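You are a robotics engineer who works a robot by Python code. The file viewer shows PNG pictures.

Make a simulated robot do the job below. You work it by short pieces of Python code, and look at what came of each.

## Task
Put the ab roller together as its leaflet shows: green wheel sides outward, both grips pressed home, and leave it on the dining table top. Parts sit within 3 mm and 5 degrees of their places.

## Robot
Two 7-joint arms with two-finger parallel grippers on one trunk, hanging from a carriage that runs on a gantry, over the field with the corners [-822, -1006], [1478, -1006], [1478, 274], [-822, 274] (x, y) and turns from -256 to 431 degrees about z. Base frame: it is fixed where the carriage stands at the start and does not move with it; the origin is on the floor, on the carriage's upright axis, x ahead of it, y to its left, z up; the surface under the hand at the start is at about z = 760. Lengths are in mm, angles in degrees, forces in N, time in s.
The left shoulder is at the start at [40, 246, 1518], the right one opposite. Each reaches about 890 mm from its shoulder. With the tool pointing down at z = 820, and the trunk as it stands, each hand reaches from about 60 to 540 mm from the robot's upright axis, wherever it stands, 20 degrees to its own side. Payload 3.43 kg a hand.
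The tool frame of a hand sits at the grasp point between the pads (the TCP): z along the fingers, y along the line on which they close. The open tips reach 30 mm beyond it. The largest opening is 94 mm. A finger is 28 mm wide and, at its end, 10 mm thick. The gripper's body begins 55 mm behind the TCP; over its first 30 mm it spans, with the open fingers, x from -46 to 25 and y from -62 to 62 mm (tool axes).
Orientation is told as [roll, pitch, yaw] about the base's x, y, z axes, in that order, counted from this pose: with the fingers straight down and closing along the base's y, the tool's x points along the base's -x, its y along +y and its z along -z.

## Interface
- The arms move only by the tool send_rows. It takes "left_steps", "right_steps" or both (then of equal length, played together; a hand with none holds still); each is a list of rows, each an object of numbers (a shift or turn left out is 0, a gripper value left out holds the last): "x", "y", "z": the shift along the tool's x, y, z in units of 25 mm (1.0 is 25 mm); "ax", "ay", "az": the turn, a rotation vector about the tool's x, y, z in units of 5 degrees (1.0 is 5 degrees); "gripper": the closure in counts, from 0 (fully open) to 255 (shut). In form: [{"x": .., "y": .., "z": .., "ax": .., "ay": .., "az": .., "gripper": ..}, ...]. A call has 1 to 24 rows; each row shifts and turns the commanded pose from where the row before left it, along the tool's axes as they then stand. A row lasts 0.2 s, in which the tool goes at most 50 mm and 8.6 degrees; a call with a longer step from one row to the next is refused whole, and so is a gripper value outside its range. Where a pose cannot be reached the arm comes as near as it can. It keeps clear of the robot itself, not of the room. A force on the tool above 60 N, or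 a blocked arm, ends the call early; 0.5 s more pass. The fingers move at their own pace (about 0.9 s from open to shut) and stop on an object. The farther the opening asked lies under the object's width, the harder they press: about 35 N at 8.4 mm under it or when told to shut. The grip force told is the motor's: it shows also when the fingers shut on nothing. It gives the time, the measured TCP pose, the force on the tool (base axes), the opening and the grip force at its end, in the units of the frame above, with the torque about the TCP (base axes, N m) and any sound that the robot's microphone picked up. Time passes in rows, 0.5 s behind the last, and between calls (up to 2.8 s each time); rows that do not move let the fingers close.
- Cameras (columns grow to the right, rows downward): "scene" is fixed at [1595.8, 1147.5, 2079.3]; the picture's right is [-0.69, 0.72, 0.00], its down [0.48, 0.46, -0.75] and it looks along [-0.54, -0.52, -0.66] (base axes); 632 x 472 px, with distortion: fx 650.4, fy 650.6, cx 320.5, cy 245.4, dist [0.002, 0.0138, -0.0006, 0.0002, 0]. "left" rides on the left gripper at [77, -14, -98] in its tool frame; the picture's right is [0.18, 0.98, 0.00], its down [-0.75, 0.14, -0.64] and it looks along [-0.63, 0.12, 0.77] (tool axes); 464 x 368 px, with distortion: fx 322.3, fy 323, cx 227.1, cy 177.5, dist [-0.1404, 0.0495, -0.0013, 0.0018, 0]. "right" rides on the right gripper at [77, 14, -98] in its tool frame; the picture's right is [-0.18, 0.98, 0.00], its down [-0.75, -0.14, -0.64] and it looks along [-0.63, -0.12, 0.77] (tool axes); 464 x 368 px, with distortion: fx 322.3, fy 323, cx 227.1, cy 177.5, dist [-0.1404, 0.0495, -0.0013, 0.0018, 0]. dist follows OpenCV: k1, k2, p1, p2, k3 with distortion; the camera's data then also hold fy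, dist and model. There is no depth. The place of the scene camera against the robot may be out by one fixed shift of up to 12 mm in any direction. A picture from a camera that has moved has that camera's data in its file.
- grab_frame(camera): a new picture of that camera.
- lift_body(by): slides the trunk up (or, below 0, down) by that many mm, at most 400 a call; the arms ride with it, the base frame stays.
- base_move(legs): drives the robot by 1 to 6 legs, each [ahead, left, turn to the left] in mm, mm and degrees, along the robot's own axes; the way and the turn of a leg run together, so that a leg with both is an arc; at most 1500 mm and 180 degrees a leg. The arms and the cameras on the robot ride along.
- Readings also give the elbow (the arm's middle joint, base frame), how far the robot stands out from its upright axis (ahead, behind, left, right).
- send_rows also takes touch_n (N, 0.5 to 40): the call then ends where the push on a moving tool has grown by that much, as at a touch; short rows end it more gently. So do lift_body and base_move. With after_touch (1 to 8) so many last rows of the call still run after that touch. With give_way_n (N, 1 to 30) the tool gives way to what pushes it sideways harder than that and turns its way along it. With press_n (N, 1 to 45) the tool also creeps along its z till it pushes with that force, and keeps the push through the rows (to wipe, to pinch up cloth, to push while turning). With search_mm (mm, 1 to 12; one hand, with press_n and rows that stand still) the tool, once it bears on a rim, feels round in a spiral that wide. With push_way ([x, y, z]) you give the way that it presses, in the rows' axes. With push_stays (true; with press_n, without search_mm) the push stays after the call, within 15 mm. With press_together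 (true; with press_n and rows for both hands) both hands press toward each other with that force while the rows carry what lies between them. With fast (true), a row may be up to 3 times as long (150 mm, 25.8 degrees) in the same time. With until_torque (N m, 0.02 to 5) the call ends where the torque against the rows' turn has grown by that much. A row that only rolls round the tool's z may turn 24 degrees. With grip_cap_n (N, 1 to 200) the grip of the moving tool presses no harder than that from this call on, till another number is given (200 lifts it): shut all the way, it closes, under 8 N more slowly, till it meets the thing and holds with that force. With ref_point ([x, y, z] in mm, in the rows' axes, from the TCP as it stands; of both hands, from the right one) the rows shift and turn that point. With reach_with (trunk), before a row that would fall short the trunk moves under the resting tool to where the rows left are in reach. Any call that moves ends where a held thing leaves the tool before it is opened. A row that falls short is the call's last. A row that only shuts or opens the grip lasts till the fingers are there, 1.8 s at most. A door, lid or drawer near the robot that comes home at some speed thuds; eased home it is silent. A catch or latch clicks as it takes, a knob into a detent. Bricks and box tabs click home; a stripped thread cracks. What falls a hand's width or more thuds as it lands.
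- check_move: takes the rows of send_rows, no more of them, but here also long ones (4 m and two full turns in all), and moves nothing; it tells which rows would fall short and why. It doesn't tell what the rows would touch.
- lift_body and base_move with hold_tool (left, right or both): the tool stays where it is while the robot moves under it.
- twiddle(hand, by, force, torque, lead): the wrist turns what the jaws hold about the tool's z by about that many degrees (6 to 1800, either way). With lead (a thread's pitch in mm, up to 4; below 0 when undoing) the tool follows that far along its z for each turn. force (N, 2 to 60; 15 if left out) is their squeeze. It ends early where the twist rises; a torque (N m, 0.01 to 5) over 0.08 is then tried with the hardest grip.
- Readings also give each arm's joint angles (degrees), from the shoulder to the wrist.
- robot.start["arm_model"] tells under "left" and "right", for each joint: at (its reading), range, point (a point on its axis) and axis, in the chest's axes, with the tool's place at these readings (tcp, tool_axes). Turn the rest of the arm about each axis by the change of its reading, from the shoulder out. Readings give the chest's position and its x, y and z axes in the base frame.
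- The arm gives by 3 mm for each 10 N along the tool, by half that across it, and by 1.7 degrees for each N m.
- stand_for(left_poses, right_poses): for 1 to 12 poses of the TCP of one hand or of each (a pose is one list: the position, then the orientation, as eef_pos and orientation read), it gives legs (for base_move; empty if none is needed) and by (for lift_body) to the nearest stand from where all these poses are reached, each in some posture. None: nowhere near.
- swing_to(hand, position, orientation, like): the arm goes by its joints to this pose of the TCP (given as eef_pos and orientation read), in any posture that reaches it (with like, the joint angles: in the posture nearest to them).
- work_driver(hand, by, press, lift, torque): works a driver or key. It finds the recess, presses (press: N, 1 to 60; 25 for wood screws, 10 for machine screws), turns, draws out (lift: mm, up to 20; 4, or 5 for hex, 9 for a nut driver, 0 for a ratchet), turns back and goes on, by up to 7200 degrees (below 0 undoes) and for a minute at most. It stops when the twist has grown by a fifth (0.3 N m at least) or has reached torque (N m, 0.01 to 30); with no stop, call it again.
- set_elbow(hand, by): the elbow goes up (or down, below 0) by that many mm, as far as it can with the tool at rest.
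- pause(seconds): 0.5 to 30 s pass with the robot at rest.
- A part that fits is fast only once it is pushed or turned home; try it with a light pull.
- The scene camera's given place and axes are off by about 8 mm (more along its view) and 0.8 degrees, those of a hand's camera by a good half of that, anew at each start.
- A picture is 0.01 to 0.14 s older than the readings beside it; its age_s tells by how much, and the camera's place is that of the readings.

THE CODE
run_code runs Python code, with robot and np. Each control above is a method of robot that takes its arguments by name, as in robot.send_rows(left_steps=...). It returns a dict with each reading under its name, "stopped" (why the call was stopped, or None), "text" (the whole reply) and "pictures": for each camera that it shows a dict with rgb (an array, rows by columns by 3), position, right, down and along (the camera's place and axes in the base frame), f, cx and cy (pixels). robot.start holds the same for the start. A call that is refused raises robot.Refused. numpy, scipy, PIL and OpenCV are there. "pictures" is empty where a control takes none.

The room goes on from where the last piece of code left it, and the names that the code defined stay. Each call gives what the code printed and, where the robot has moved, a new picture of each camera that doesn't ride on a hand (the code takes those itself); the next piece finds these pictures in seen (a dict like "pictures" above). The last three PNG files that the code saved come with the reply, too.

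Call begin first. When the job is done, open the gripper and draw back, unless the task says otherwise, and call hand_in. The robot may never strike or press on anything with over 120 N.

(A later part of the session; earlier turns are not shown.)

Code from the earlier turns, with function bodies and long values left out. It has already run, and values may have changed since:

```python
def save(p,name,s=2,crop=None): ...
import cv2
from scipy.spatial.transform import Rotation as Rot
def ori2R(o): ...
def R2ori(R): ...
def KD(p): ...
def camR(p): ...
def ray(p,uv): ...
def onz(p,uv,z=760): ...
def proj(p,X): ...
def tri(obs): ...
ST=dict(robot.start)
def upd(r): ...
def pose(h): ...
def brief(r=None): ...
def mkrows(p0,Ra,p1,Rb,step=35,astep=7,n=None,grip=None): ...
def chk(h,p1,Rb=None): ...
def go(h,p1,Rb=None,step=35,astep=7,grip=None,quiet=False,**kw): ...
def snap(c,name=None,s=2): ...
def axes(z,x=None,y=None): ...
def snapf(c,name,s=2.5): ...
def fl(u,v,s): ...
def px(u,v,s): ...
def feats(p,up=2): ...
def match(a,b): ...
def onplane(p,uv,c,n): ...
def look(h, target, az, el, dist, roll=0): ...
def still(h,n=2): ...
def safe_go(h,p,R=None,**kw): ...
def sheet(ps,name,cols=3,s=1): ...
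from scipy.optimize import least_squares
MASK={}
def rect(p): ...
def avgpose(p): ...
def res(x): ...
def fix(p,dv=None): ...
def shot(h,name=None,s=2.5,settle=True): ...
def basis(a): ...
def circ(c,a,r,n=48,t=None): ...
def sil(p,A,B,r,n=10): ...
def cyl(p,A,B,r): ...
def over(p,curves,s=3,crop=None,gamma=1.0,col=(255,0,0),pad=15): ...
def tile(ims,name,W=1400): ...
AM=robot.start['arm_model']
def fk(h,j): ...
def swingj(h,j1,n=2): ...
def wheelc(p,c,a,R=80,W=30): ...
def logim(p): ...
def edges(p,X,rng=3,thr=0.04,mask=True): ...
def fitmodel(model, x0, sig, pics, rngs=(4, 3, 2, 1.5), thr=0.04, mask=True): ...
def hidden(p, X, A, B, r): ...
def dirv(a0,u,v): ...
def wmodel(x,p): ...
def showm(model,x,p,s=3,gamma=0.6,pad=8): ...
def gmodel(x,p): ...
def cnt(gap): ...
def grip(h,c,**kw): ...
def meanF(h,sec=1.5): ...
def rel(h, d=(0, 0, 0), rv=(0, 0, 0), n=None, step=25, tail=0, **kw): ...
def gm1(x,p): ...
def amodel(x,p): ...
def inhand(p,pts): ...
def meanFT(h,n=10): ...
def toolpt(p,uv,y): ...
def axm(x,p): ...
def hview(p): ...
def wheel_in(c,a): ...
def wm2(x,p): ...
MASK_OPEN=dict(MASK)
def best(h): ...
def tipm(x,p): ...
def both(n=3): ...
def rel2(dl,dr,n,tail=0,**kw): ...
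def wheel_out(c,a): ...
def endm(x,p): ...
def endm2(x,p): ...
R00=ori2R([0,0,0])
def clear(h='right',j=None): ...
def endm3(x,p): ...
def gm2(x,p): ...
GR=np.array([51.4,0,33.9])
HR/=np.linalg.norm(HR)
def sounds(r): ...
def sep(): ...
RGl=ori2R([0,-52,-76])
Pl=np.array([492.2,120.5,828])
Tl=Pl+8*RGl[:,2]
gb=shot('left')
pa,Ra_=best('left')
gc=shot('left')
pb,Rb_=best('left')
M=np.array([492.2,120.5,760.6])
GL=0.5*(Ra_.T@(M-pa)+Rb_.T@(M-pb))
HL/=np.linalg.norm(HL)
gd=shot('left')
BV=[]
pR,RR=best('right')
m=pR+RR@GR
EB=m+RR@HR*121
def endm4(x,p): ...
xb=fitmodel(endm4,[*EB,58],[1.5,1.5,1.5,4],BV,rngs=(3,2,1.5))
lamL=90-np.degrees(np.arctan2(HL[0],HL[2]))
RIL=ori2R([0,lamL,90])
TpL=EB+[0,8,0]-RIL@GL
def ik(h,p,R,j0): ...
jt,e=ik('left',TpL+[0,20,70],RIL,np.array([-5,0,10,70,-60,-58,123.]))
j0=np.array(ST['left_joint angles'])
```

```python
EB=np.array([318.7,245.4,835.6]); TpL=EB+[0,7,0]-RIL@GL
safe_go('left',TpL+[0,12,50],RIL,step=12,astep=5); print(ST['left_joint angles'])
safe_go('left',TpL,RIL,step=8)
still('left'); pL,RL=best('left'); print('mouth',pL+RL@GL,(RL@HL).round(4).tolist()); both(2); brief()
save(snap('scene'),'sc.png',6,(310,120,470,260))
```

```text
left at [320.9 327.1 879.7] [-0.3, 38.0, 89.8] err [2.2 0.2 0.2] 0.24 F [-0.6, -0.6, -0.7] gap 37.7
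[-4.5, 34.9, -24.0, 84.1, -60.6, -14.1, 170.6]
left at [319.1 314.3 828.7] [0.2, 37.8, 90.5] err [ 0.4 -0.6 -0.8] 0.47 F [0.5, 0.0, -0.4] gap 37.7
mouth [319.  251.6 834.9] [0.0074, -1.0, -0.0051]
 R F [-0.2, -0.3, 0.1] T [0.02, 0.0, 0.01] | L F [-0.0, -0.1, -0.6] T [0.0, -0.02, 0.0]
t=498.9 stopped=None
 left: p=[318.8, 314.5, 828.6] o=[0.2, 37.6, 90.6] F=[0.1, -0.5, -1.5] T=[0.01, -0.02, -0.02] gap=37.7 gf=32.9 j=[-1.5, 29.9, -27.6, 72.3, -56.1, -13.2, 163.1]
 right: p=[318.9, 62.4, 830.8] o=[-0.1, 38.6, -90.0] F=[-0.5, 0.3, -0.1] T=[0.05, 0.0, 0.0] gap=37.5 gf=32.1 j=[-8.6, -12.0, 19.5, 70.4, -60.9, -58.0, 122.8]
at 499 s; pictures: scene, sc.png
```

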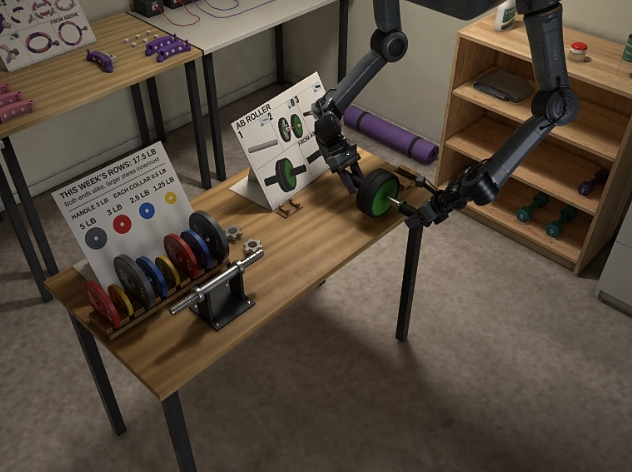

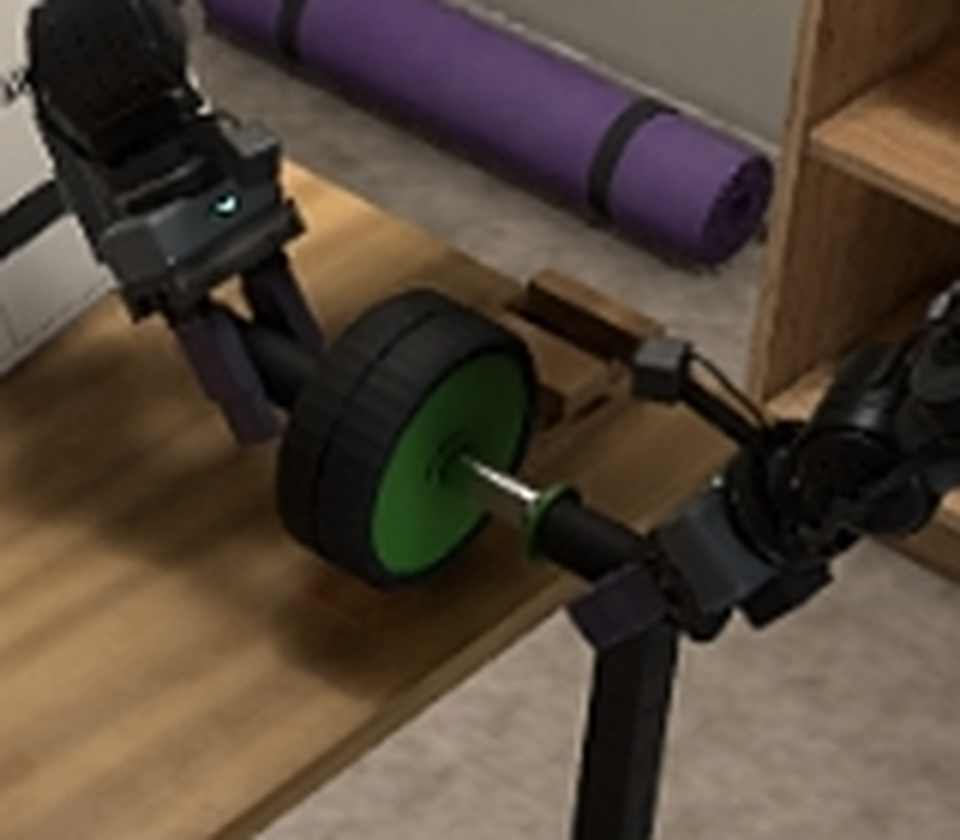

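```python
print(chk('left',pose('left')[0]+[0,-72,0]))
rel('left',[0.2,-2,0.4],rv=[-0.29,0,-0.42],n=2)
r=rel('left',[0,-14,0],n=14,touch_n=3); sounds(r); A=both(3)
pL,RL=best('left'); print('mouth',pL+RL@GL,(RL@HL).round(4).tolist())
```

```text
every row is in reach
left at [318.3, 312.9, 828.6] [0.2, 38.5, 90.1] F [0.2, -0.2, 0.4] T [-0.01, 0.02, -0.01] gap 37.7 stop: None
left at [318.0, 296.4, 830.1] [0.3, 38.5, 90.1] F [0.0, 0.3, 0.3] T [-0.03, 0.02, 0.05] gap 37.7 stop: None
 R F [-0.1, -0.2, -0.3] T [0.03, -0.01, 0.04] | L F [0.2, 0.0, -0.1] T [-0.02, -0.0, -0.01]
mouth [317.8 234.4 836.8] [0.0001, -1.0, 0.007]
at 505 s; pictures: scene
```

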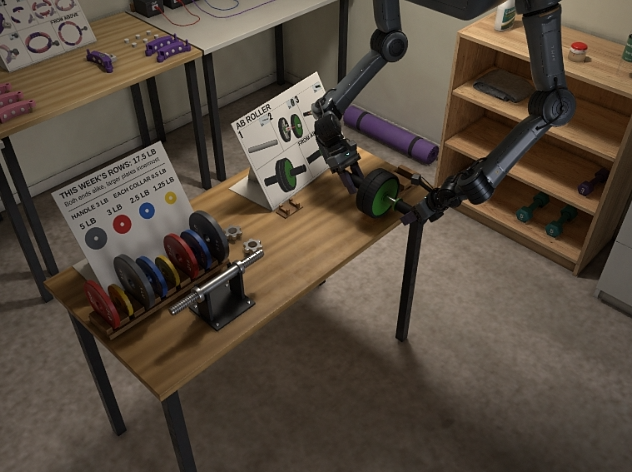

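```python
for k in range(5):
    r=rel('left',[0,-8.5,0],n=6,touch_n=5); sounds(r); A=both(1)
    pL,RL=best('left'); print('   mouth',pL+RL@GL,'R',ST['right_eef_pos'])
    if r['stopped']: break
    d=np.clip((A[6:9]-[0,0,-0.6])*0.5,-0.8,0.8); d[1]=0
    if np.linalg.norm(d)>0.4: rel('left',d,n=1)
for k in range(16):
    r=rel('left',[0,-1.5,0],n=2); sounds(r); A=both(1); sounds(ST); print('   sep',sep())
    if abs(A[7])>15: break
```

```text
left at [318.4, 290.4, 830.6] [0.3, 38.4, 90.2] F [0.6, 0.5, -0.2] T [-0.03, 0.01, 0.01] gap 37.7 stop: None
 R F [-0.7, 0.0, -0.4] T [0.04, -0.01, 0.06] | L F [0.1, 0.2, -0.4] T [-0.01, 0.01, 0.04]
   mouth [318.7 228.1 836.8] R [318.8, 62.4, 830.8]
left at [318.0, 282.0, 829.3] [0.3, 38.3, 90.2] F [-0.5, -0.6, -0.3] T [-0.01, -0.01, -0.02] gap 37.7 stop: None
 R F [-0.6, -0.3, 0.1] T [0.04, -0.01, 0.05] | L F [-0.1, -0.2, -0.3] T [0.02, 0.01, -0.01]
   mouth [318.4 219.9 836.4] R [318.8, 62.4, 830.8]
left at [318.5, 273.6, 830.3] [0.2, 38.3, 90.1] F [-0.3, 1.0, 0.6] T [-0.05, -0.02, 0.03] gap 37.7 stop: None
 R F [-0.5, -0.5, 0.0] T [0.01, -0.01, 0.07] | L F [0.1, 0.3, 0.2] T [0.0, 0.0, 0.01]
   mouth [318.5 210.7 836.5] R [318.8, 62.3, 830.8]
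left at [318.5, 273.6, 830.3] [0.1, 38.3, 90.1] F [0.0, -0.2, -1.0] T [-0.01, 0.0, -0.01] gap 37.7 stop: None
left at [318.6, 265.3, 830.0] [0.2, 38.5, 90.2] F [-0.6, 0.9, 1.5] T [-0.08, 0.01, -0.02] gap 37.7 stop: None
 R F [0.2, -0.9, 0.2] T [-0.01, -0.01, 0.0] | L F [0.3, 1.1, 1.9] T [-0.1, 0.02, 0.04]
   mouth [318.7 202.9 836.3] R [319.0, 62.3, 830.9]
left at [318.2, 264.7, 829.0] [0.3, 38.4, 90.1] F [0.1, 1.7, 0.6] T [0.0, 0.04, 0.04] gap 37.7 stop: None
left at [318.9, 255.2, 830.3] [0.3, 38.3, 90.1] F [-0.4, 0.3, 0.3] T [-0.01, -0.02, -0.05] gap 37.7 stop: None
 R F [-0.0, 0.4, -0.3] T [-0.02, 0.01, -0.01] | L F [0.2, 0.2, 0.1] T [0.01, -0.02, -0.01]
   mouth [319.  192.9 836.6] R [318.9, 62.4, 830.8]
left at [317.2, 255.1, 832.0] [0.3, 38.3, 90.1] F [0.5, 0.2, -1.1] T [0.01, 0.01, 0.03] gap 37.7 stop: None
 R F [-0.2, -0.2, -0.2] T [0.02, -0.03, 0.01] | L F [0.4, 0.5, -1.3] T [0.0, 0.02, 0.0]
   sep 192.5
left at [319.1, 252.7, 829.3] [0.2, 38.4, 90.1] F [0.5, 0.6, -1.5] T [0.02, -0.01, 0.01] gap 37.7 stop: None
 R F [-0.8, -0.3, -0.0] T [0.03, 0.01, 0.02] | L F [0.2, 0.5, -0.5] T [-0.01, -0.02, 0.06]
   sep 190.6
left at [319.3, 252.4, 829.2] [0.2, 38.3, 90.1] F [-0.2, 2.9, -0.3] T [0.01, -0.02, -0.01] gap 37.7 stop: None
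 R F [0.0, -0.7, -0.2] T [-0.01, 0.01, -0.03] | L F [0.3, 2.0, -0.0] T [0.03, 0.0, 0.04]
   sep 189.8
left at [319.0, 250.6, 829.6] [0.2, 38.3, 90.1] F [0.2, 1.1, -0.4] T [-0.02, 0.02, 0.03] gap 37.7 stop: None
 R F [0.1, -0.5, 0.1] T [0.07, -0.01, -0.01] | L F [-0.4, 1.5, -0.3] T [-0.01, 0.0, 0.01]
   sep 188.1
left at [319.3, 250.5, 830.2] [0.2, 38.3, 90.1] F [0.2, 2.0, -1.2] T [0.05, 0.01, 0.03] gap 37.7 stop: None
 R F [-0.1, -0.5, -0.2] T [0.05, -0.05, 0.01] | L F [0.1, 1.9, -0.2] T [0.03, 0.0, 0.0]
   sep 187.6
left at [319.2, 250.3, 830.2] [0.2, 38.3, 90.1] F [-1.0, 3.8, 0.3] T [0.01, 0.0, 0.04] gap 37.7 stop: None
 R F [-0.2, -1.7, 0.1] T [0.04, 0.04, 0.0] | L F [-0.1, 3.0, -0.1] T [0.01, -0.01, -0.01]
   sep 187.6
left at [319.5, 248.8, 831.4] [0.2, 38.2, 90.2] F [0.8, 7.2, 1.4] T [0.0, -0.02, 0.05] gap 37.7 stop: None
SOUND ['heard: snap']
 R F [-0.3, -4.4, -0.2] T [0.07, 0.0, 0.03] | L F [0.7, 5.8, 0.2] T [0.0, -0.01, 0.06]
   sep 187.2
left at [319.5, 246.8, 829.7] [0.1, 38.2, 90.1] F [-0.6, 7.1, 1.8] T [-0.09, -0.01, 0.02] gap 37.7 stop: None
 R F [0.4, -5.9, 0.2] T [0.01, -0.02, -0.02] | L F [-0.2, 7.2, 2.3] T [-0.05, 0.02, 0.01]
   sep 186.2
left at [319.6, 246.7, 829.7] [0.1, 38.2, 90.1] F [-0.2, 9.1, 3.8] T [-0.14, 0.06, -0.06] gap 37.7 stop: None
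 R F [0.6, -6.8, 0.6] T [0.0, -0.02, 0.0] | L F [-0.3, 8.9, 3.1] T [-0.09, 0.01, -0.02]
   sep 186.1
left at [318.7, 246.4, 830.8] [0.1, 38.2, 90.1] F [0.5, 10.7, 2.8] T [-0.08, 0.01, -0.03] gap 37.7 stop: None
 R F [-0.1, -8.3, 0.4] T [0.02, 0.01, 0.06] | L F [0.1, 10.4, 2.4] T [-0.11, 0.0, -0.02]
   sep 186.0
left at [318.7, 244.2, 830.4] [0.3, 38.2, 90.2] F [0.3, 12.2, 0.9] T [-0.09, -0.01, -0.03] gap 37.7 stop: None
 R F [0.0, -10.7, -0.1] T [0.09, 0.02, 0.07] | L F [0.4, 11.8, -0.1] T [-0.08, 0.0, -0.02]
   sep 186.3
left at [319.0, 243.6, 830.4] [0.3, 38.2, 90.2] F [0.7, 13.9, 0.5] T [-0.08, 0.02, -0.04] gap 37.7 stop: None
 R F [0.2, -11.7, -0.1] T [0.11, 0.0, 0.01] | L F [0.0, 13.4, 0.4] T [-0.09, -0.03, -0.08]
   sep 185.8
left at [319.4, 243.6, 830.2] [0.2, 38.2, 90.1] F [-1.2, 15.7, 2.9] T [-0.16, 0.02, -0.07] gap 37.7 stop: None
 R F [0.3, -12.5, 0.8] T [0.11, 0.04, 0.01] | L F [-0.5, 14.7, 3.3] T [-0.14, -0.02, -0.08]
   sep 185.8
left at [320.2, 243.5, 831.1] [0.2, 38.2, 90.0] F [-1.0, 16.9, 4.2] T [-0.19, 0.0, -0.09] gap 37.7 stop: None
 R F [0.4, -14.4, 0.4] T [0.11, 0.07, -0.01] | L F [-0.8, 17.4, 3.4] T [-0.2, -0.01, -0.09]
   sep 187.5
at 534 s; pictures: scene
```

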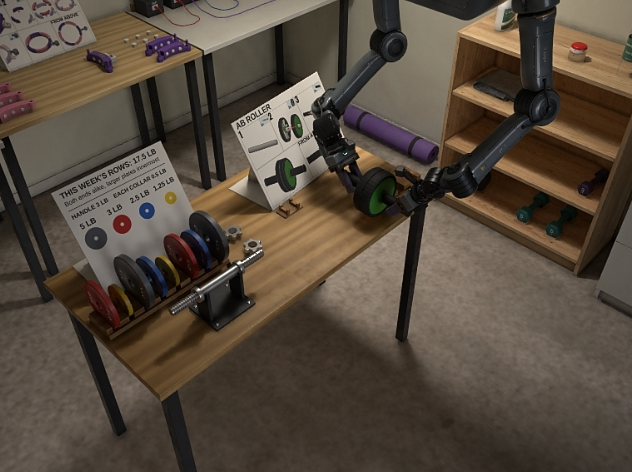

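```python
for k in range(12):
    r=rel('left',[0,2.5,0],n=2); sounds(r); A=both(1); print('   sep',sep())
    if A[7]<-5.5: break
for k in range(5):
    r=rel('left',[0,-1.5 if A[7]<-2.5 else -0.8,0],n=2); A=both(1)
    if A[7]>-0.8: break
brief()
```

```text
left at [320.0, 243.5, 831.1] [0.2, 38.0, 90.3] F [0.2, 14.2, 3.1] T [-0.13, 0.0, -0.01] gap 37.7 stop: None
 R F [-0.2, -12.8, 0.6] T [0.04, 0.01, 0.07] | L F [0.4, 13.3, 1.8] T [-0.12, 0.01, 0.0]
   sep 186.4
left at [319.6, 243.7, 830.6] [0.2, 38.1, 90.2] F [-0.9, 8.7, 1.2] T [-0.02, -0.05, -0.05] gap 37.7 stop: None
 R F [0.0, -10.5, 0.5] T [0.08, -0.02, 0.03] | L F [0.1, 9.3, -0.1] T [-0.05, -0.02, 0.02]
   sep 186.3
left at [319.6, 245.5, 830.8] [0.2, 38.3, 90.1] F [-0.1, 7.5, -0.2] T [-0.01, -0.02, 0.01] gap 37.7 stop: None
 R F [0.5, -9.1, 0.4] T [0.05, 0.02, 0.02] | L F [-0.3, 7.6, -0.1] T [-0.03, -0.01, 0.01]
   sep 186.7
left at [319.4, 245.7, 830.1] [0.2, 38.4, 90.1] F [-0.4, 3.1, 1.9] T [-0.01, -0.02, -0.01] gap 37.7 stop: None
 R F [0.4, -6.3, 0.9] T [0.01, -0.01, -0.02] | L F [-0.2, 3.7, 2.1] T [-0.03, -0.01, 0.0]
   sep 186.9
left at [318.6, 247.1, 830.9] [0.2, 38.5, 90.2] F [0.1, 1.1, 2.6] T [-0.01, 0.02, 0.09] gap 37.7 stop: None
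 R F [-0.5, -3.2, 1.3] T [-0.05, -0.02, -0.01] | L F [0.7, 0.4, 2.3] T [-0.02, -0.01, 0.1]
   sep 186.0
left at [319.3, 247.8, 830.4] [0.3, 38.2, 90.2] F [0.5, -0.7, 0.0] T [0.07, -0.03, 0.11] gap 37.7 stop: None
 R F [-0.4, -0.9, 1.4] T [0.02, -0.03, -0.02] | L F [0.1, -1.6, 0.5] T [0.0, 0.02, 0.06]
   sep 185.7
left at [319.5, 249.5, 831.0] [0.2, 38.4, 90.3] F [-0.6, -4.9, -0.4] T [0.08, -0.02, 0.09] gap 37.7 stop: None
 R F [-0.5, 2.8, 1.4] T [0.0, 0.0, -0.04] | L F [0.2, -4.4, 0.3] T [0.06, -0.03, 0.08]
   sep 186.1
left at [319.6, 249.7, 831.0] [0.2, 38.4, 90.3] F [1.5, -6.4, -0.2] T [0.1, -0.01, 0.15] gap 37.7 stop: None
 R F [-0.6, 4.9, 1.4] T [0.0, -0.01, 0.01] | L F [0.6, -6.7, -0.0] T [0.08, -0.04, 0.18]
   sep 185.5
left at [319.4, 249.7, 831.0] [0.2, 38.4, 90.3] F [0.6, -5.9, 0.7] T [0.06, -0.03, 0.16] gap 37.7 stop: None
 R F [-0.3, 4.8, 1.3] T [0.02, -0.01, -0.03] | L F [0.7, -6.0, 0.4] T [0.06, -0.02, 0.13]
left at [319.5, 249.6, 831.0] [0.2, 38.4, 90.3] F [0.4, -2.6, 3.0] T [-0.06, 0.0, 0.1] gap 37.7 stop: None
 R F [-0.8, 3.0, 1.1] T [0.0, -0.01, 0.03] | L F [0.5, -2.9, 3.0] T [-0.01, 0.01, 0.1]
left at [319.2, 249.5, 831.0] [0.2, 38.4, 90.4] F [0.8, -1.3, 2.9] T [-0.04, -0.04, 0.16] gap 37.7 stop: None
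 R F [-1.4, 3.0, 1.2] T [-0.01, -0.03, 0.06] | L F [0.8, -1.4, 2.7] T [-0.01, -0.05, 0.14]
left at [317.2, 249.1, 830.5] [0.2, 38.4, 90.3] F [1.3, -0.7, 0.4] T [0.0, -0.02, 0.14] gap 37.7 stop: None
 R F [-1.3, 2.0, 0.9] T [0.05, -0.01, 0.09] | L F [1.1, -1.0, 0.6] T [0.0, -0.02, 0.18]
left at [317.8, 248.9, 829.0] [0.2, 38.5, 90.2] F [-0.4, 0.6, 3.3] T [-0.05, 0.02, 0.12] gap 37.7 stop: None
 R F [-1.3, 1.4, 1.6] T [0.03, -0.01, 0.08] | L F [0.7, 0.1, 3.2] T [-0.05, -0.01, 0.14]
t=550.1 stopped=None
 left: p=[317.9, 248.8, 829.0] o=[0.2, 38.5, 90.2] F=[1.5, 0.0, 3.5] T=[-0.05, -0.01, 0.14] gap=37.7 gf=32.7 j=[-3.4, 20.5, -22.6, 72.6, -56.6, -22.4, 159.6]
 right: p=[318.3, 63.6, 830.7] o=[-0.1, 38.6, -89.9] F=[-0.3, 2.3, 1.1] T=[0.03, -0.01, 0.08] gap=37.5 gf=32.1 j=[-8.6, -12.0, 19.4, 70.4, -60.9, -58.0, 122.8]
at 550 s; pictures: scene
```

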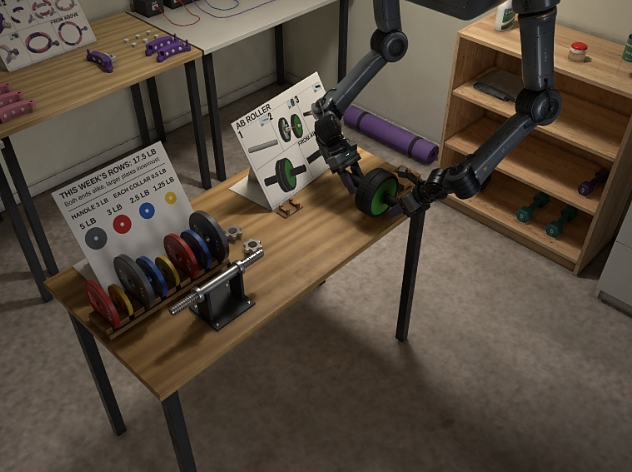

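```python
rel('left',[0,0,0.7],n=1)
grip('right',cnt(60)); both(1)
p,R=pose('right'); rel('right',-R[:,2]*45+[0,0,30],step=10); clear()
safe_go('right',[325,50,950],ori2R([0,15,-75]),step=12,astep=5); clear()
safe_go('right',[325,70,975],ori2R([0,0,0]),step=12,astep=6,grip=cnt(80))
f1=shot('right')
safe_go('right',[319,154,965],ori2R([0,0,0]),step=15)
f2=shot('right')
c=np.array([318.8,155,835.8]);ey_=np.array([0,1.,0])
tile([over(p,cyl(p,c-26*ey_,c+26*ey_,74.5),1.6,None,0.6) for p in(f1,f2)],'o.png',1500); both(1); brief()
```

```text
left at [317.8, 248.7, 829.1] [0.2, 38.5, 90.2] F [0.1, -0.7, 0.4] T [0.03, -0.03, 0.14] gap 37.7 stop: None
right gap 59.7 gf 0.1 F [-0.5, -0.4, -0.1] None
 R F [0.0, 0.3, -0.4] T [0.01, -0.01, -0.01] | L F [-0.5, -0.2, 0.5] T [-0.02, 0.02, -0.01]
right at [317.5, 34.1, 895.7] [-0.1, 38.7, -90.0] F [-0.3, -0.3, -0.1] T [-0.01, -0.02, 0.0] gap 59.7 stop: None
leaflet dist: upper 261 fore 106 wrist 106 hand 163 cam 248 elbow [  37.5  -81.  1158.9]
NOT REACHABLE right hand would fall short: row 9, 10, 11, 12 (row 9: joint 5, 7 at its end (1 is at the shoulder); short by 5.0 mm and 2.0 degrees; another posture of the arm reaches the last pose; with reach_with the robot looks for a place from which the rows are in reach)
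leaflet dist: upper 261 fore 106 wrist 106 hand 163 cam 248 elbow [  37.5  -81.  1158.9]
right at [327.2  69.  973.3] [0.0, -0.2, -0.1] err [ 2.2 -1.  -1.7] 0.22 F [0.0, -0.7, -0.7] gap 79.7
right at [317.9 154.2 965.9] [-0.2, -0.2, 0.2] err [-1.1  0.2  0.9] 0.35 F [0.1, 0.4, -0.8] gap 79.7
 R F [-0.0, 0.0, -0.3] T [0.04, -0.01, 0.02] | L F [-0.5, 0.2, 0.6] T [-0.03, 0.0, -0.02]
t=561.5 stopped=None
 left: p=[317.9, 248.9, 829.1] o=[0.2, 38.4, 90.1] F=[0.4, 0.5, 0.5] T=[-0.03, 0.0, -0.02] gap=37.7 gf=32.7 j=[-3.2, 20.6, -22.7, 72.7, -57.0, -22.5, 159.7]
 right: p=[317.9, 154.0, 965.9] o=[-0.1, -0.2, 0.2] F=[0.7, 0.6, -0.2] T=[0.04, -0.01, 0.02] gap=79.7 gf=0.1 j=[51.2, 8.0, -95.5, 90.5, -78.7, -38.7, 170.4]
at 562 s; pictures: scene, o.png
```

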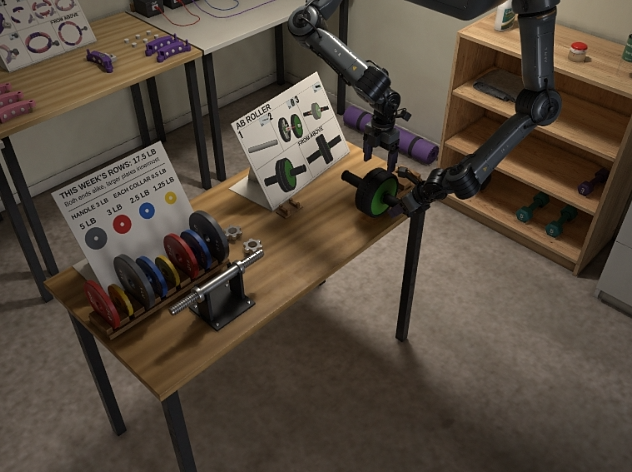

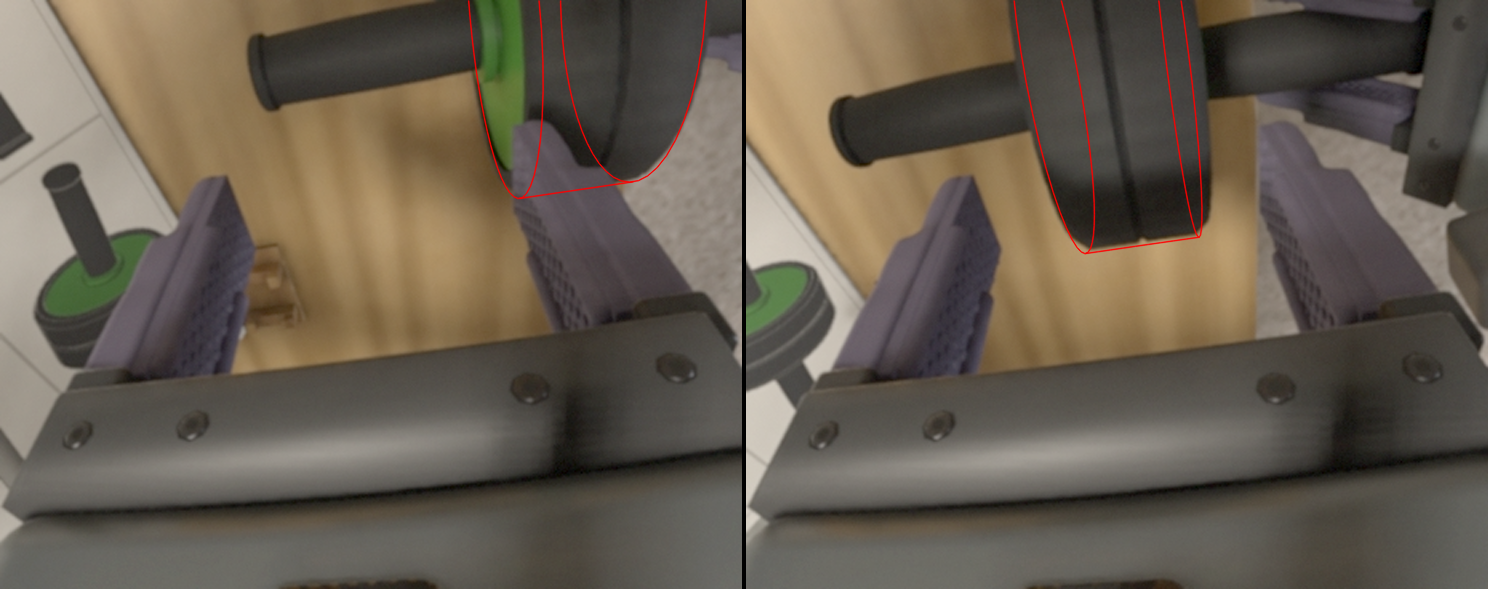

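```python
def chkpath(h,wps):
    p0,Ra=pose(h); rows=[]
    for p,R in wps:
        rows+=mkrows(p0,Ra,np.array(p,float),R,n=6); p0,Ra=np.array(p,float),R
    return robot.check_move(**{h+'_steps':rows})['text']
print(chkpath('right',[([318,154,897],R00),([318,154,909],R00),([400,68,909],R00),([400,68,990],R00)])); print(ST['right_elbow'])
jt,e=ik('right',np.array([340,100,985.]),R00,np.array([-5,-5,-30,100,10,-95,25.])); print(jt,e)
j0=np.array(ST['right_joint angles'])
for t in np.linspace(0,1,7):
    j=j0+(jt-j0)*t; p,R,Pj=fk('right',j); print(j,p+ST['chest position'],R2ori(R))
```

```text
every row is in reach
[328.8, -128.3, 1278.6]
[ -5.1   6.1 -40.7 105.6   9.4 -97.8  31.8] 0.0012709797892286215
[ 51.2   8.  -95.5  90.5 -78.7 -38.7 170.4] [318.  153.7 967.3] [-0.2 -0.2  0.1]
[ 41.8   7.7 -86.4  93.  -64.  -48.5 147.3] [312.7 241.  986.8] [14.6 -7.1  6.5]
[ 32.4   7.4 -77.2  95.5 -49.3 -58.4 124.2] [ 332.7  286.2 1017. ] [ 21.5 -16.1   5.9]
[ 23.    7.1 -68.1  98.  -34.6 -68.2 101.1] [ 364.2  284.  1036.5] [ 20.5 -21.9   2.8]
[ 13.6   6.8 -59.  100.5 -19.9 -78.1  78. ] [ 386.2  241.2 1034.2] [ 13.7 -21.5   0.8]
[  4.2   6.4 -49.8 103.1  -5.3 -87.9  54.9] [ 380.5  173.5 1012.9] [  5.2 -13.9   0.3]
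[ -5.1   6.1 -40.7 105.6   9.4 -97.8  31.8] [340.   99.6 985. ] [ 0.   0.  -0.1]
at 562 s; pictures: scene
```

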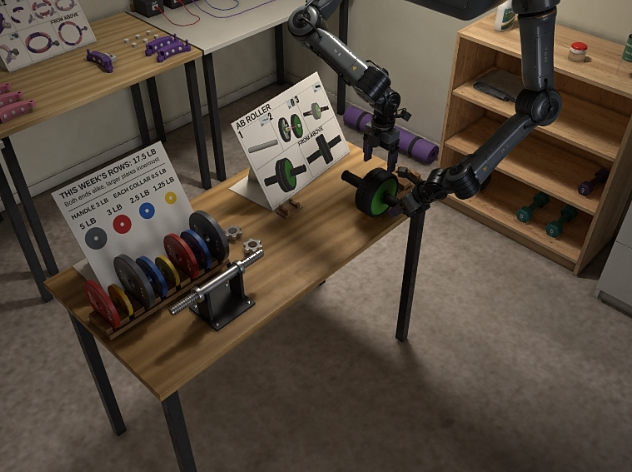

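```python
go('right',[317.5,155.5,930],R00,step=8,touch_n=4)
go('right',[317.5,155.5,897],R00,step=5,touch_n=4); both(1)
grip('right',255,grip_cap_n=8); both(1)
grip('right',255,grip_cap_n=30); both(2); brief()
```

```text
right at [317.4 156.3 930.4] [-0.2, 0.7, 0.1] err [-0.1  0.8  0.4] 0.74 F [0.1, 0.1, 0.6] gap 79.7
right at [317.5 155.9 895.7] [0.0, -0.5, 0.2] err [ 0.   0.4 -1.3] 0.54 F [1.0, -0.5, 1.2] gap 79.7
 R F [-0.1, 0.1, 0.4] T [-0.01, -0.01, 0.02] | L F [-0.2, 0.3, 0.5] T [0.0, 0.02, -0.03]
right gap 61.4 gf 6.8 F [0.0, 1.0, 0.4] None
 R F [-0.0, 0.1, 0.9] T [-0.06, -0.01, -0.04] | L F [0.1, -0.1, 1.0] T [-0.02, -0.01, 0.02]
right gap 61.0 gf 25.7 F [-0.2, -0.6, 0.7] None
 R F [0.1, 0.0, -0.1] T [-0.02, 0.02, -0.0] | L F [0.3, 0.2, 0.8] T [-0.03, -0.01, 0.02]
t=574.0 stopped=None
 left: p=[318.0, 248.9, 829.2] o=[0.2, 38.3, 90.1] F=[0.4, -0.2, 1.0] T=[-0.02, 0.0, 0.04] gap=37.7 gf=31.8 j=[-3.2, 20.5, -22.7, 72.4, -56.8, -22.4, 159.5]
 right: p=[317.5, 156.1, 896.2] o=[-0.1, -0.5, 0.2] F=[-0.2, 0.5, -0.2] T=[-0.01, 0.0, -0.01] gap=60.7 gf=25.5 j=[46.9, 6.4, -100.3, 78.9, -64.6, -39.3, 157.4]
at 574 s; pictures: scene
```

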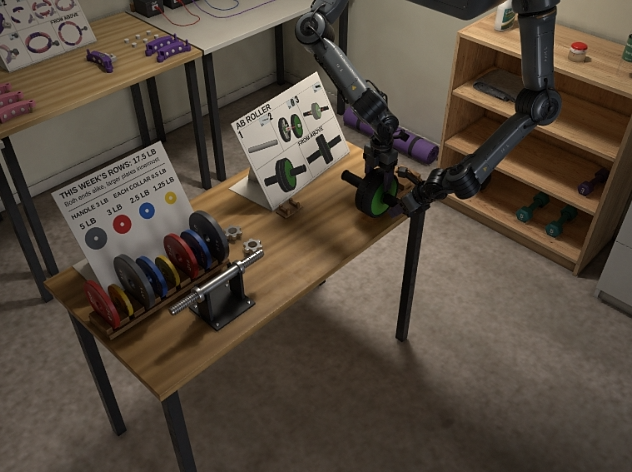

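```python
grip('left',cnt(62)); both(1)
p,R=pose('left'); print(chk('left',p-R[:,2]*85)); rel('left',-R[:,2]*85,step=10)
rel('right',[0,0,11],n=6); both(2); print(ST['right_finger_gap'])
safe_go('right',[395,72,907],step=8); both(1); clear(); brief()
```

```text
left gap 61.8 gf 0.1 F [0.5, -0.9, -0.7] None
 R F [0.1, 0.1, -0.1] T [0.01, 0.01, -0.02] | L F [-0.0, 0.3, -0.0] T [-0.01, 0.02, 0.01]
every row is in reach
left at [318.1, 300.0, 896.7] [0.2, 38.3, 90.1] F [0.2, -0.5, 0.0] T [0.03, -0.02, 0.0] gap 61.8 stop: None
right at [316.5, 155.5, 905.4] [-0.1, -0.5, 0.2] F [-1.0, 0.3, -4.7] T [-0.03, 0.0, 0.02] gap 60.7 stop: None
 R F [-0.0, -0.2, -5.4] T [-0.01, 0.01, -0.0] | L F [0.0, 0.0, -0.0] T [0.02, -0.0, -0.04]
60.7
right at [394.7  71.5 906.1] [0.0, -0.5, 0.2] err [-0.3 -0.5 -0.9] 0.1 F [0.2, -0.7, -5.0] gap 60.7
 R F [0.3, 0.2, -5.0] T [-0.02, -0.03, 0.0] | L F [0.3, -0.1, -0.3] T [-0.04, 0.03, 0.01]
leaflet dist: upper 274 fore 267 wrist 314 hand 215 cam 287 elbow [ 325.5 -184.4 1291.5]
t=587.2 stopped=None
 left: p=[318.1, 300.5, 896.6] o=[0.2, 38.3, 90.1] F=[0.8, -0.3, -0.1] T=[-0.04, 0.03, 0.01] gap=61.8 gf=0.0 j=[-7.7, 28.2, -15.6, 87.7, -67.2, -22.2, 170.5]
 right: p=[394.2, 71.4, 906.5] o=[-0.1, -0.5, 0.2] F=[0.8, 0.4, -5.0] T=[-0.02, -0.03, 0.0] gap=60.7 gf=26.2 j=[52.2, 17.6, -97.9, 79.9, -62.5, -32.1, 147.0]
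at 587 s; pictures: scene
```

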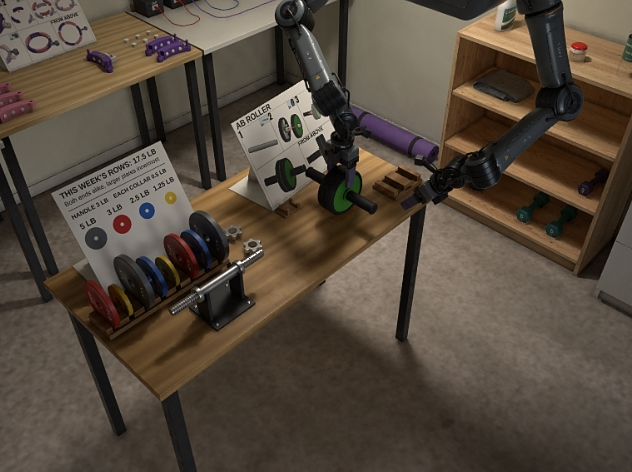

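```python
rel('right',[0,0,-6],n=4); A=both(1)
for i in range(10):
    rel('right',[0,0,-0.9],n=2); A=both(1)
    if A[2]>-0.9: break
A=both(3)
grip('right',255,grip_cap_n=3); both(1)
grip('right',cnt(68)); both(1)
h1=shot('right'); upd(robot.pause(seconds=4)); h2=shot('right')
tile([over(p,[],1.5,None,0.6) for p in(h1,h2)],'o.png',1500)
```

```text
right at [394.1, 72.0, 901.2] [-0.1, -0.5, 0.2] F [-0.6, 0.5, -5.0] T [-0.01, -0.01, -0.01] gap 60.7 stop: None
 R F [0.2, 0.4, -5.4] T [0.01, -0.01, -0.01] | L F [-0.1, -0.4, 0.1] T [-0.03, -0.01, 0.03]
right at [395.3, 71.9, 900.3] [-0.1, -0.5, 0.2] F [0.1, 0.0, -5.9] T [0.0, 0.0, 0.0] gap 60.7 stop: None
 R F [-0.3, 0.1, -4.8] T [-0.01, 0.0, -0.01] | L F [-0.2, 0.1, -0.2] T [0.0, 0.0, 0.0]
right at [395.3, 72.4, 900.2] [-0.1, -0.5, 0.2] F [0.3, -0.1, -5.0] T [-0.01, 0.03, 0.02] gap 60.7 stop: None
 R F [0.1, 0.1, -5.2] T [0.03, 0.01, 0.01] | L F [0.2, -0.1, -0.2] T [-0.03, 0.02, 0.04]
right at [395.1, 72.3, 900.0] [-0.1, -0.5, 0.2] F [0.1, -0.5, -6.1] T [-0.02, 0.01, 0.01] gap 60.7 stop: None
 R F [-0.2, -0.0, -5.1] T [-0.01, 0.02, -0.04] | L F [-0.3, 0.0, -0.1] T [-0.03, 0.0, 0.0]
right at [395.3, 72.0, 897.4] [-0.1, -0.5, 0.2] F [-0.1, -0.1, -4.3] T [-0.01, 0.03, 0.02] gap 60.7 stop: None
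 R F [-0.1, 0.2, -5.6] T [-0.02, 0.01, 0.03] | L F [-0.3, 0.2, 0.1] T [0.03, -0.02, -0.01]
right at [395.0, 71.8, 898.3] [-0.1, -0.5, 0.2] F [-0.9, 0.3, -5.4] T [0.01, -0.02, 0.02] gap 60.7 stop: None
 R F [-0.3, -0.2, -5.3] T [-0.01, -0.02, 0.0] | L F [0.1, 0.3, 0.0] T [0.02, 0.0, 0.02]
right at [395.9, 71.4, 897.4] [-0.1, -0.5, 0.2] F [0.2, -0.6, -5.2] T [0.0, -0.02, -0.03] gap 60.7 stop: None
 R F [-0.3, 0.0, -5.2] T [-0.03, 0.03, -0.03] | L F [-0.2, -0.3, -0.0] T [-0.02, 0.0, -0.01]
right at [395.9, 71.6, 897.4] [-0.1, -0.5, 0.2] F [-0.2, 0.0, -1.0] T [-0.01, 0.08, 0.02] gap 60.7 stop: None
 R F [-0.2, -0.1, -0.1] T [-0.04, -0.03, -0.01] | L F [-0.3, 0.1, -0.1] T [0.0, -0.04, 0.01]
 R F [0.0, -0.1, 0.1] T [0.01, -0.0, -0.01] | L F [0.2, -0.0, -0.0] T [0.01, -0.01, -0.02]
right gap 61.6 gf 6.0 F [0.4, 0.0, 0.5] None
 R F [-0.4, 0.0, 0.1] T [0.01, -0.02, -0.02] | L F [-0.3, 0.3, -0.1] T [-0.01, -0.01, 0.04]
right gap 67.6 gf 0.0 F [-0.8, -0.7, -0.7] None
 R F [0.4, 0.2, 0.1] T [0.03, 0.01, -0.04] | L F [-0.4, 0.1, 0.1] T [-0.01, 0.01, -0.02]
at 610 s; pictures: scene, o.png
```

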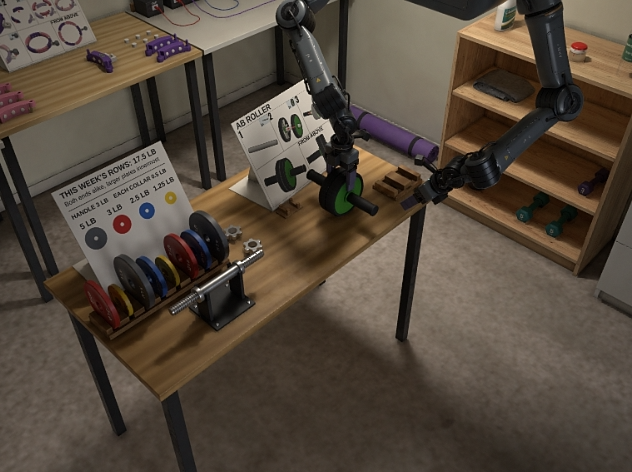

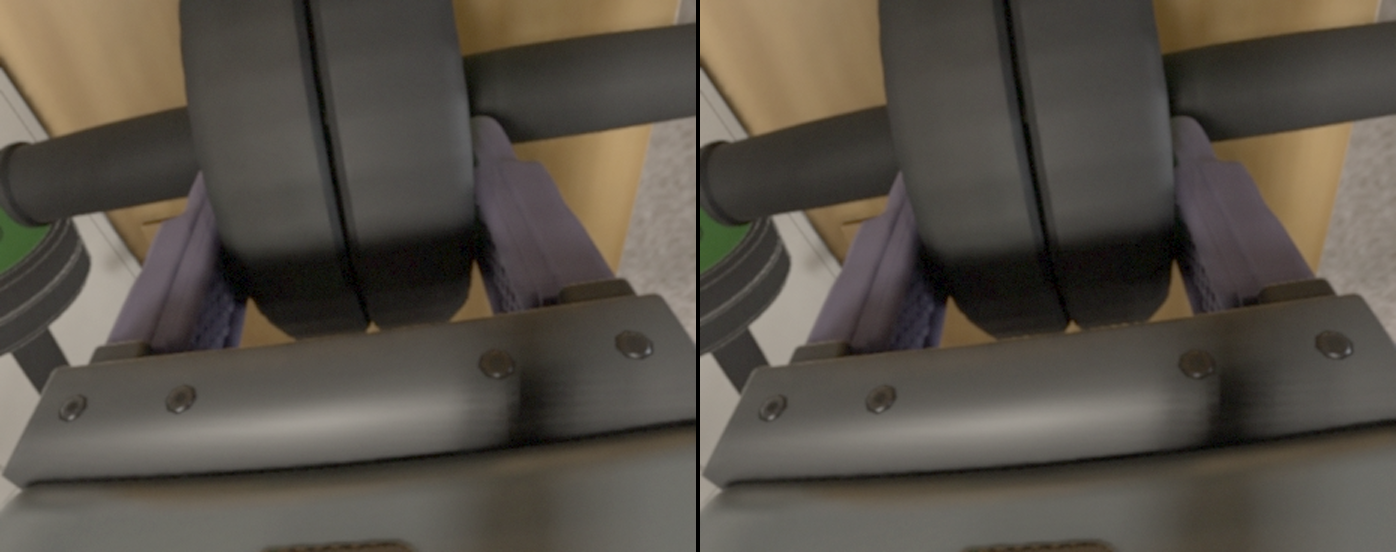

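```python
grip('right',0,grip_cap_n=200)
safe_go('right',[395,72,985],R00,step=10)
k1=shot('right'); upd(robot.pause(seconds=15)); k2=shot('right')
def rm(x,p):
    c=x[:3]; a=dirv([0,1,0],x[3],x[4]); out=[]
    for s in(1,-1):
        out+=[(X,None) for X in sil(p,c+s*a*62,c+s*a*100,16.6,10)]
        out+=[(X,None) for X in sil(p,c+s*a*5,c+s*a*24,74.4,6)]
    return out
for k in(k1,k2): print(fitmodel(rm,[395,72,835.7,0,0],[4,.5,.3,1,.3],[k]))
d=np.abs(k1['rgb'].astype(int)-k2['rgb']).sum(2); print((d>40).sum())
tile([over(p,[],1.5,None,0.6) for p in(k1,k2)],'o.png',1500); brief()
```

```text
right gap 94.2 gf 0.1 F [0.7, 0.0, -0.3] None
right at [394.6  72.4 983.8] [0.1, 0.0, -0.4] err [-0.4  0.4 -1.2] 0.41 F [0.3, 0.1, 0.1] gap 94.2
numpy/_core/fromnumeric.py:3860: RuntimeWarning: Mean of empty slice.
  return _methods._mean(a, axis=axis, dtype=dtype,
numpy/_core/_methods.py:144: RuntimeWarning: invalid value encountered in scalar divide
  ret = ret.dtype.type(ret / rcount)
n 0 med nan
[395.   72.  835.7   0.    0. ]
n 0 med nan
[395.   72.  835.7   0.    0. ]
1034
t=628.9 stopped=None
 left: p=[318.4, 300.4, 896.7] o=[0.2, 38.3, 90.1] F=[-0.7, -0.5, -0.2] T=[-0.01, -0.01, 0.0] gap=61.8 gf=0.0 j=[-7.7, 28.2, -15.6, 87.8, -67.2, -22.2, 170.5]
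 right: p=[394.5, 72.2, 983.4] o=[0.0, 0.1, -0.4] F=[-0.8, 0.3, 0.0] T=[0.02, 0.01, 0.02] gap=94.2 gf=0.0 j=[57.9, 20.6, -94.0, 92.5, -74.9, -30.4, 159.3]
at 629 s; pictures: scene, o.png
```

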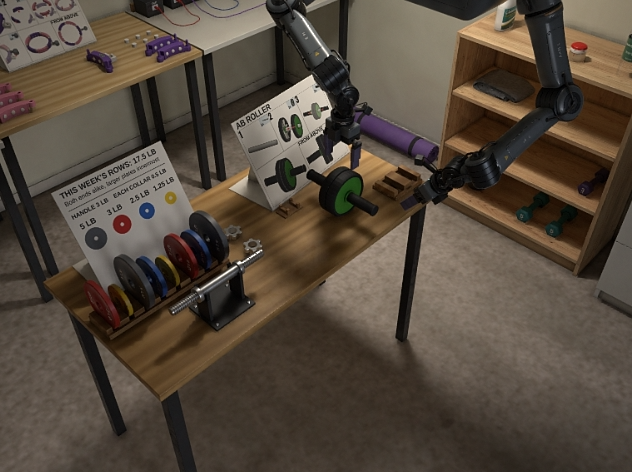

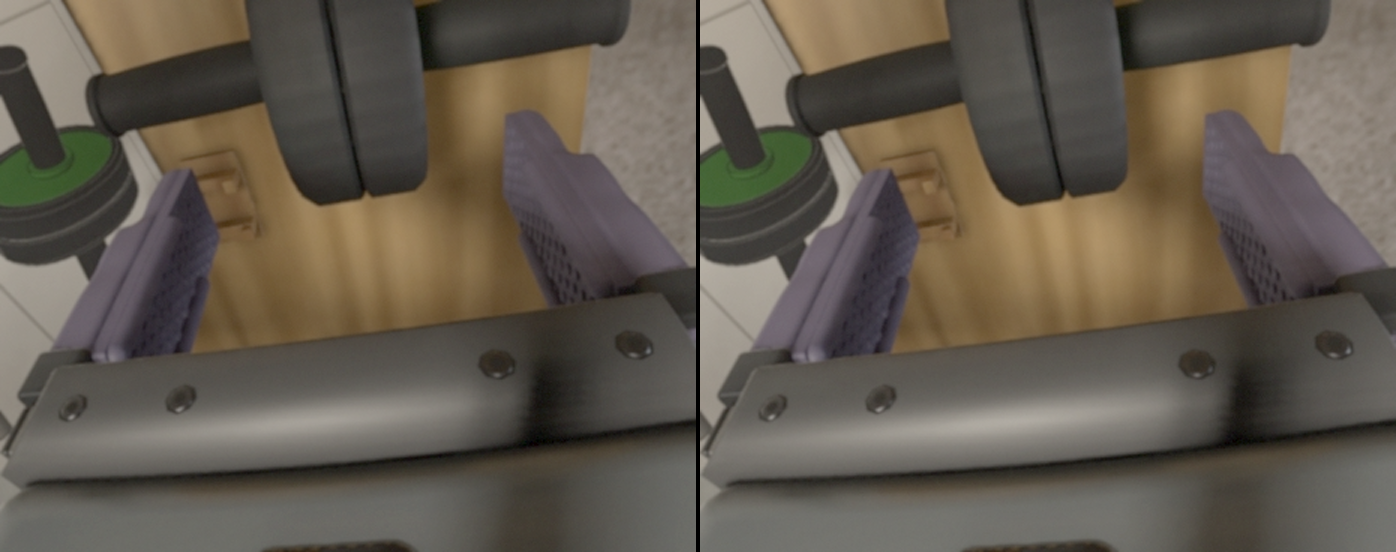

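```python
def shift(a,b,box):
    g=lambda p: cv2.cvtColor(p['rgb'],cv2.COLOR_RGB2GRAY).astype(np.float32)[box[1]:box[3],box[0]:box[2]]
    W=np.eye(2,3,dtype=np.float32); _,W=cv2.findTransformECC(g(a),g(b),W,cv2.MOTION_TRANSLATION,(3,100,1e-6),None,3); return W[:,2].round(2).tolist()
ks=[k1,k2]
for i in range(3):
    upd(robot.pause(seconds=10)); ks.append(shot('right',settle=False))
for k in ks[1:]: print('wheel',shift(k1,k,(180,100,300,150)),'gripA',shift(k1,k,(75,25,160,95)),'cradle',shift(k1,k,(140,95,185,165)))
tile([over(ks[-1],[X for X,_ in rm(np.array([395,72,835.7,0,0]),ks[-1])],2.5,(0,0,464,200),0.6)],'o.png',1500)
```

```text
wheel [0.009999999776482582, 0.11999999731779099] gripA [0.009999999776482582, 0.10999999940395355] cradle [-0.019999999552965164, 0.07000000029802322]
wheel [-0.0, 0.12999999523162842] gripA [0.019999999552965164, 0.07999999821186066] cradle [-0.029999999329447746, 0.07999999821186066]
wheel [0.019999999552965164, 0.15000000596046448] gripA [0.029999999329447746, 0.11999999731779099] cradle [0.029999999329447746, 0.05000000074505806]
wheel [0.0, 0.10000000149011612] gripA [0.03999999910593033, 0.11999999731779099] cradle [0.0, 0.07000000029802322]
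at 659 s; pictures: scene, o.png
```

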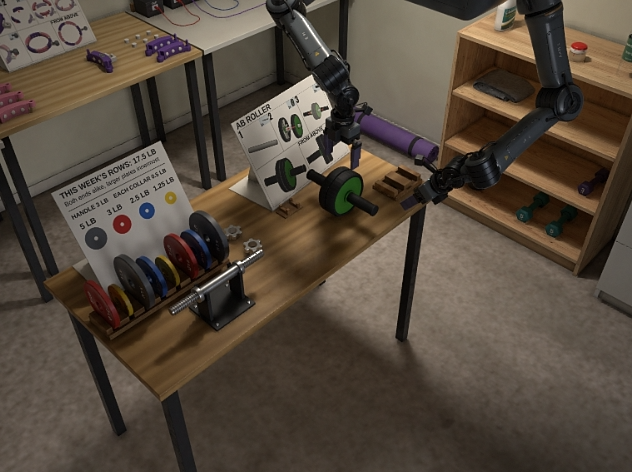

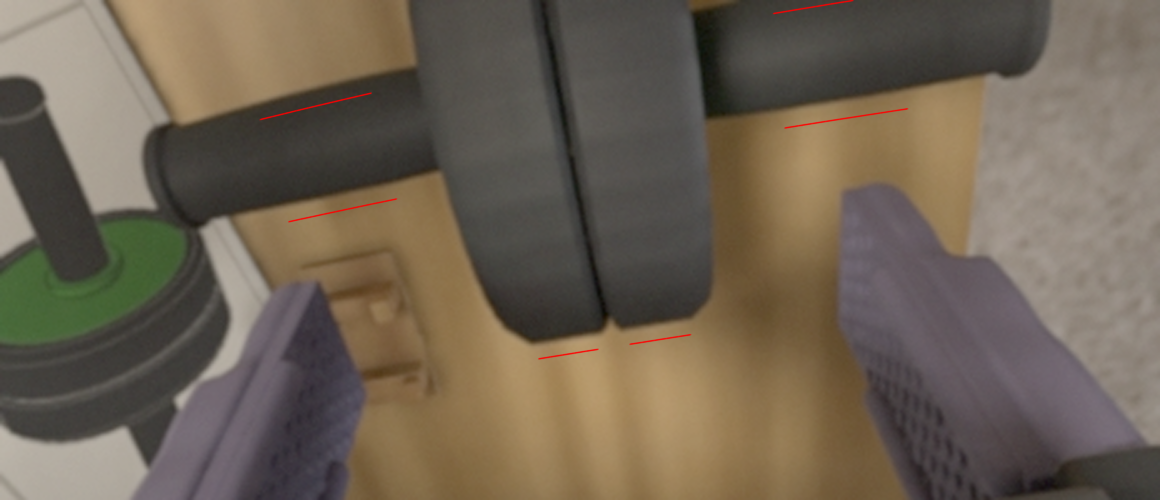

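```python
FV=[]
for p,o in [([370,72,1010],[0,0,0]),([370,-10,1010],[0,0,0])]:
    if safe_go('right',p,ori2R(o),step=15): FV.append(shot('right'))
def rm2(x,p):
    c=x[:3]; a=dirv([0,1,0],x[3],x[4]); out=[]
    for s,L in((1,x[5]),(-1,x[6])):
        out+=[(X,None) for X in sil(p,c+s*a*62,c+s*a*100,16.6,10)]
        out+=[(X,None) for X in sil(p,c+s*a*5,c+s*a*24,74.4,6)]
        for cc,r_ in((c+s*a*L,17.5),(c+s*a*27.5,72.5),(c+s*a*0.7,73.0)):
            X=circ(cc,a,r_,60); w=p['position']-cc; w-=a*(w@a); w/=np.linalg.norm(w)
            vis=((X-cc)@w>0.4*r_) if r_<20 or abs(r_-72.5)<.1 else np.zeros(len(X),bool)
            out.append((X,vis))
    return out
MASK['right']=MASK_OPEN['right']
xf=fitmodel(rm2,[388.5,72.5,835.7,0,0,135.5,135.5],[4,2,1,1,.5,3,3],FV); print(xf)
grip('left',0)
t=chk('left',[400,330,960],ori2R([0,0,-20])); print(t[:200])
tile([showm(rm2,xf,p,2.5,0.6,20) for p in FV],'o.png',1700)
```

```text
right at [ 371.2   71.1 1012.9] [0.1, -0.1, 0.0] err [ 1.2 -0.9  2.9] 0.14 F [-0.4, -0.7, 0.0] gap 94.2
right at [ 370.5  -11.7 1009. ] [0.1, 0.0, 0.1] err [ 0.5 -1.7 -1. ] 0.14 F [-0.9, 0.7, -0.1] gap 94.2
n 171 med 0.25
[390.2  70.  833.4  -0.2  -0.1 138.6 133.5]
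left gap 93.5 gf 0.1 F [0.4, -0.1, -0.1] None
every row is in reach
at 664 s; pictures: scene, o.png
```

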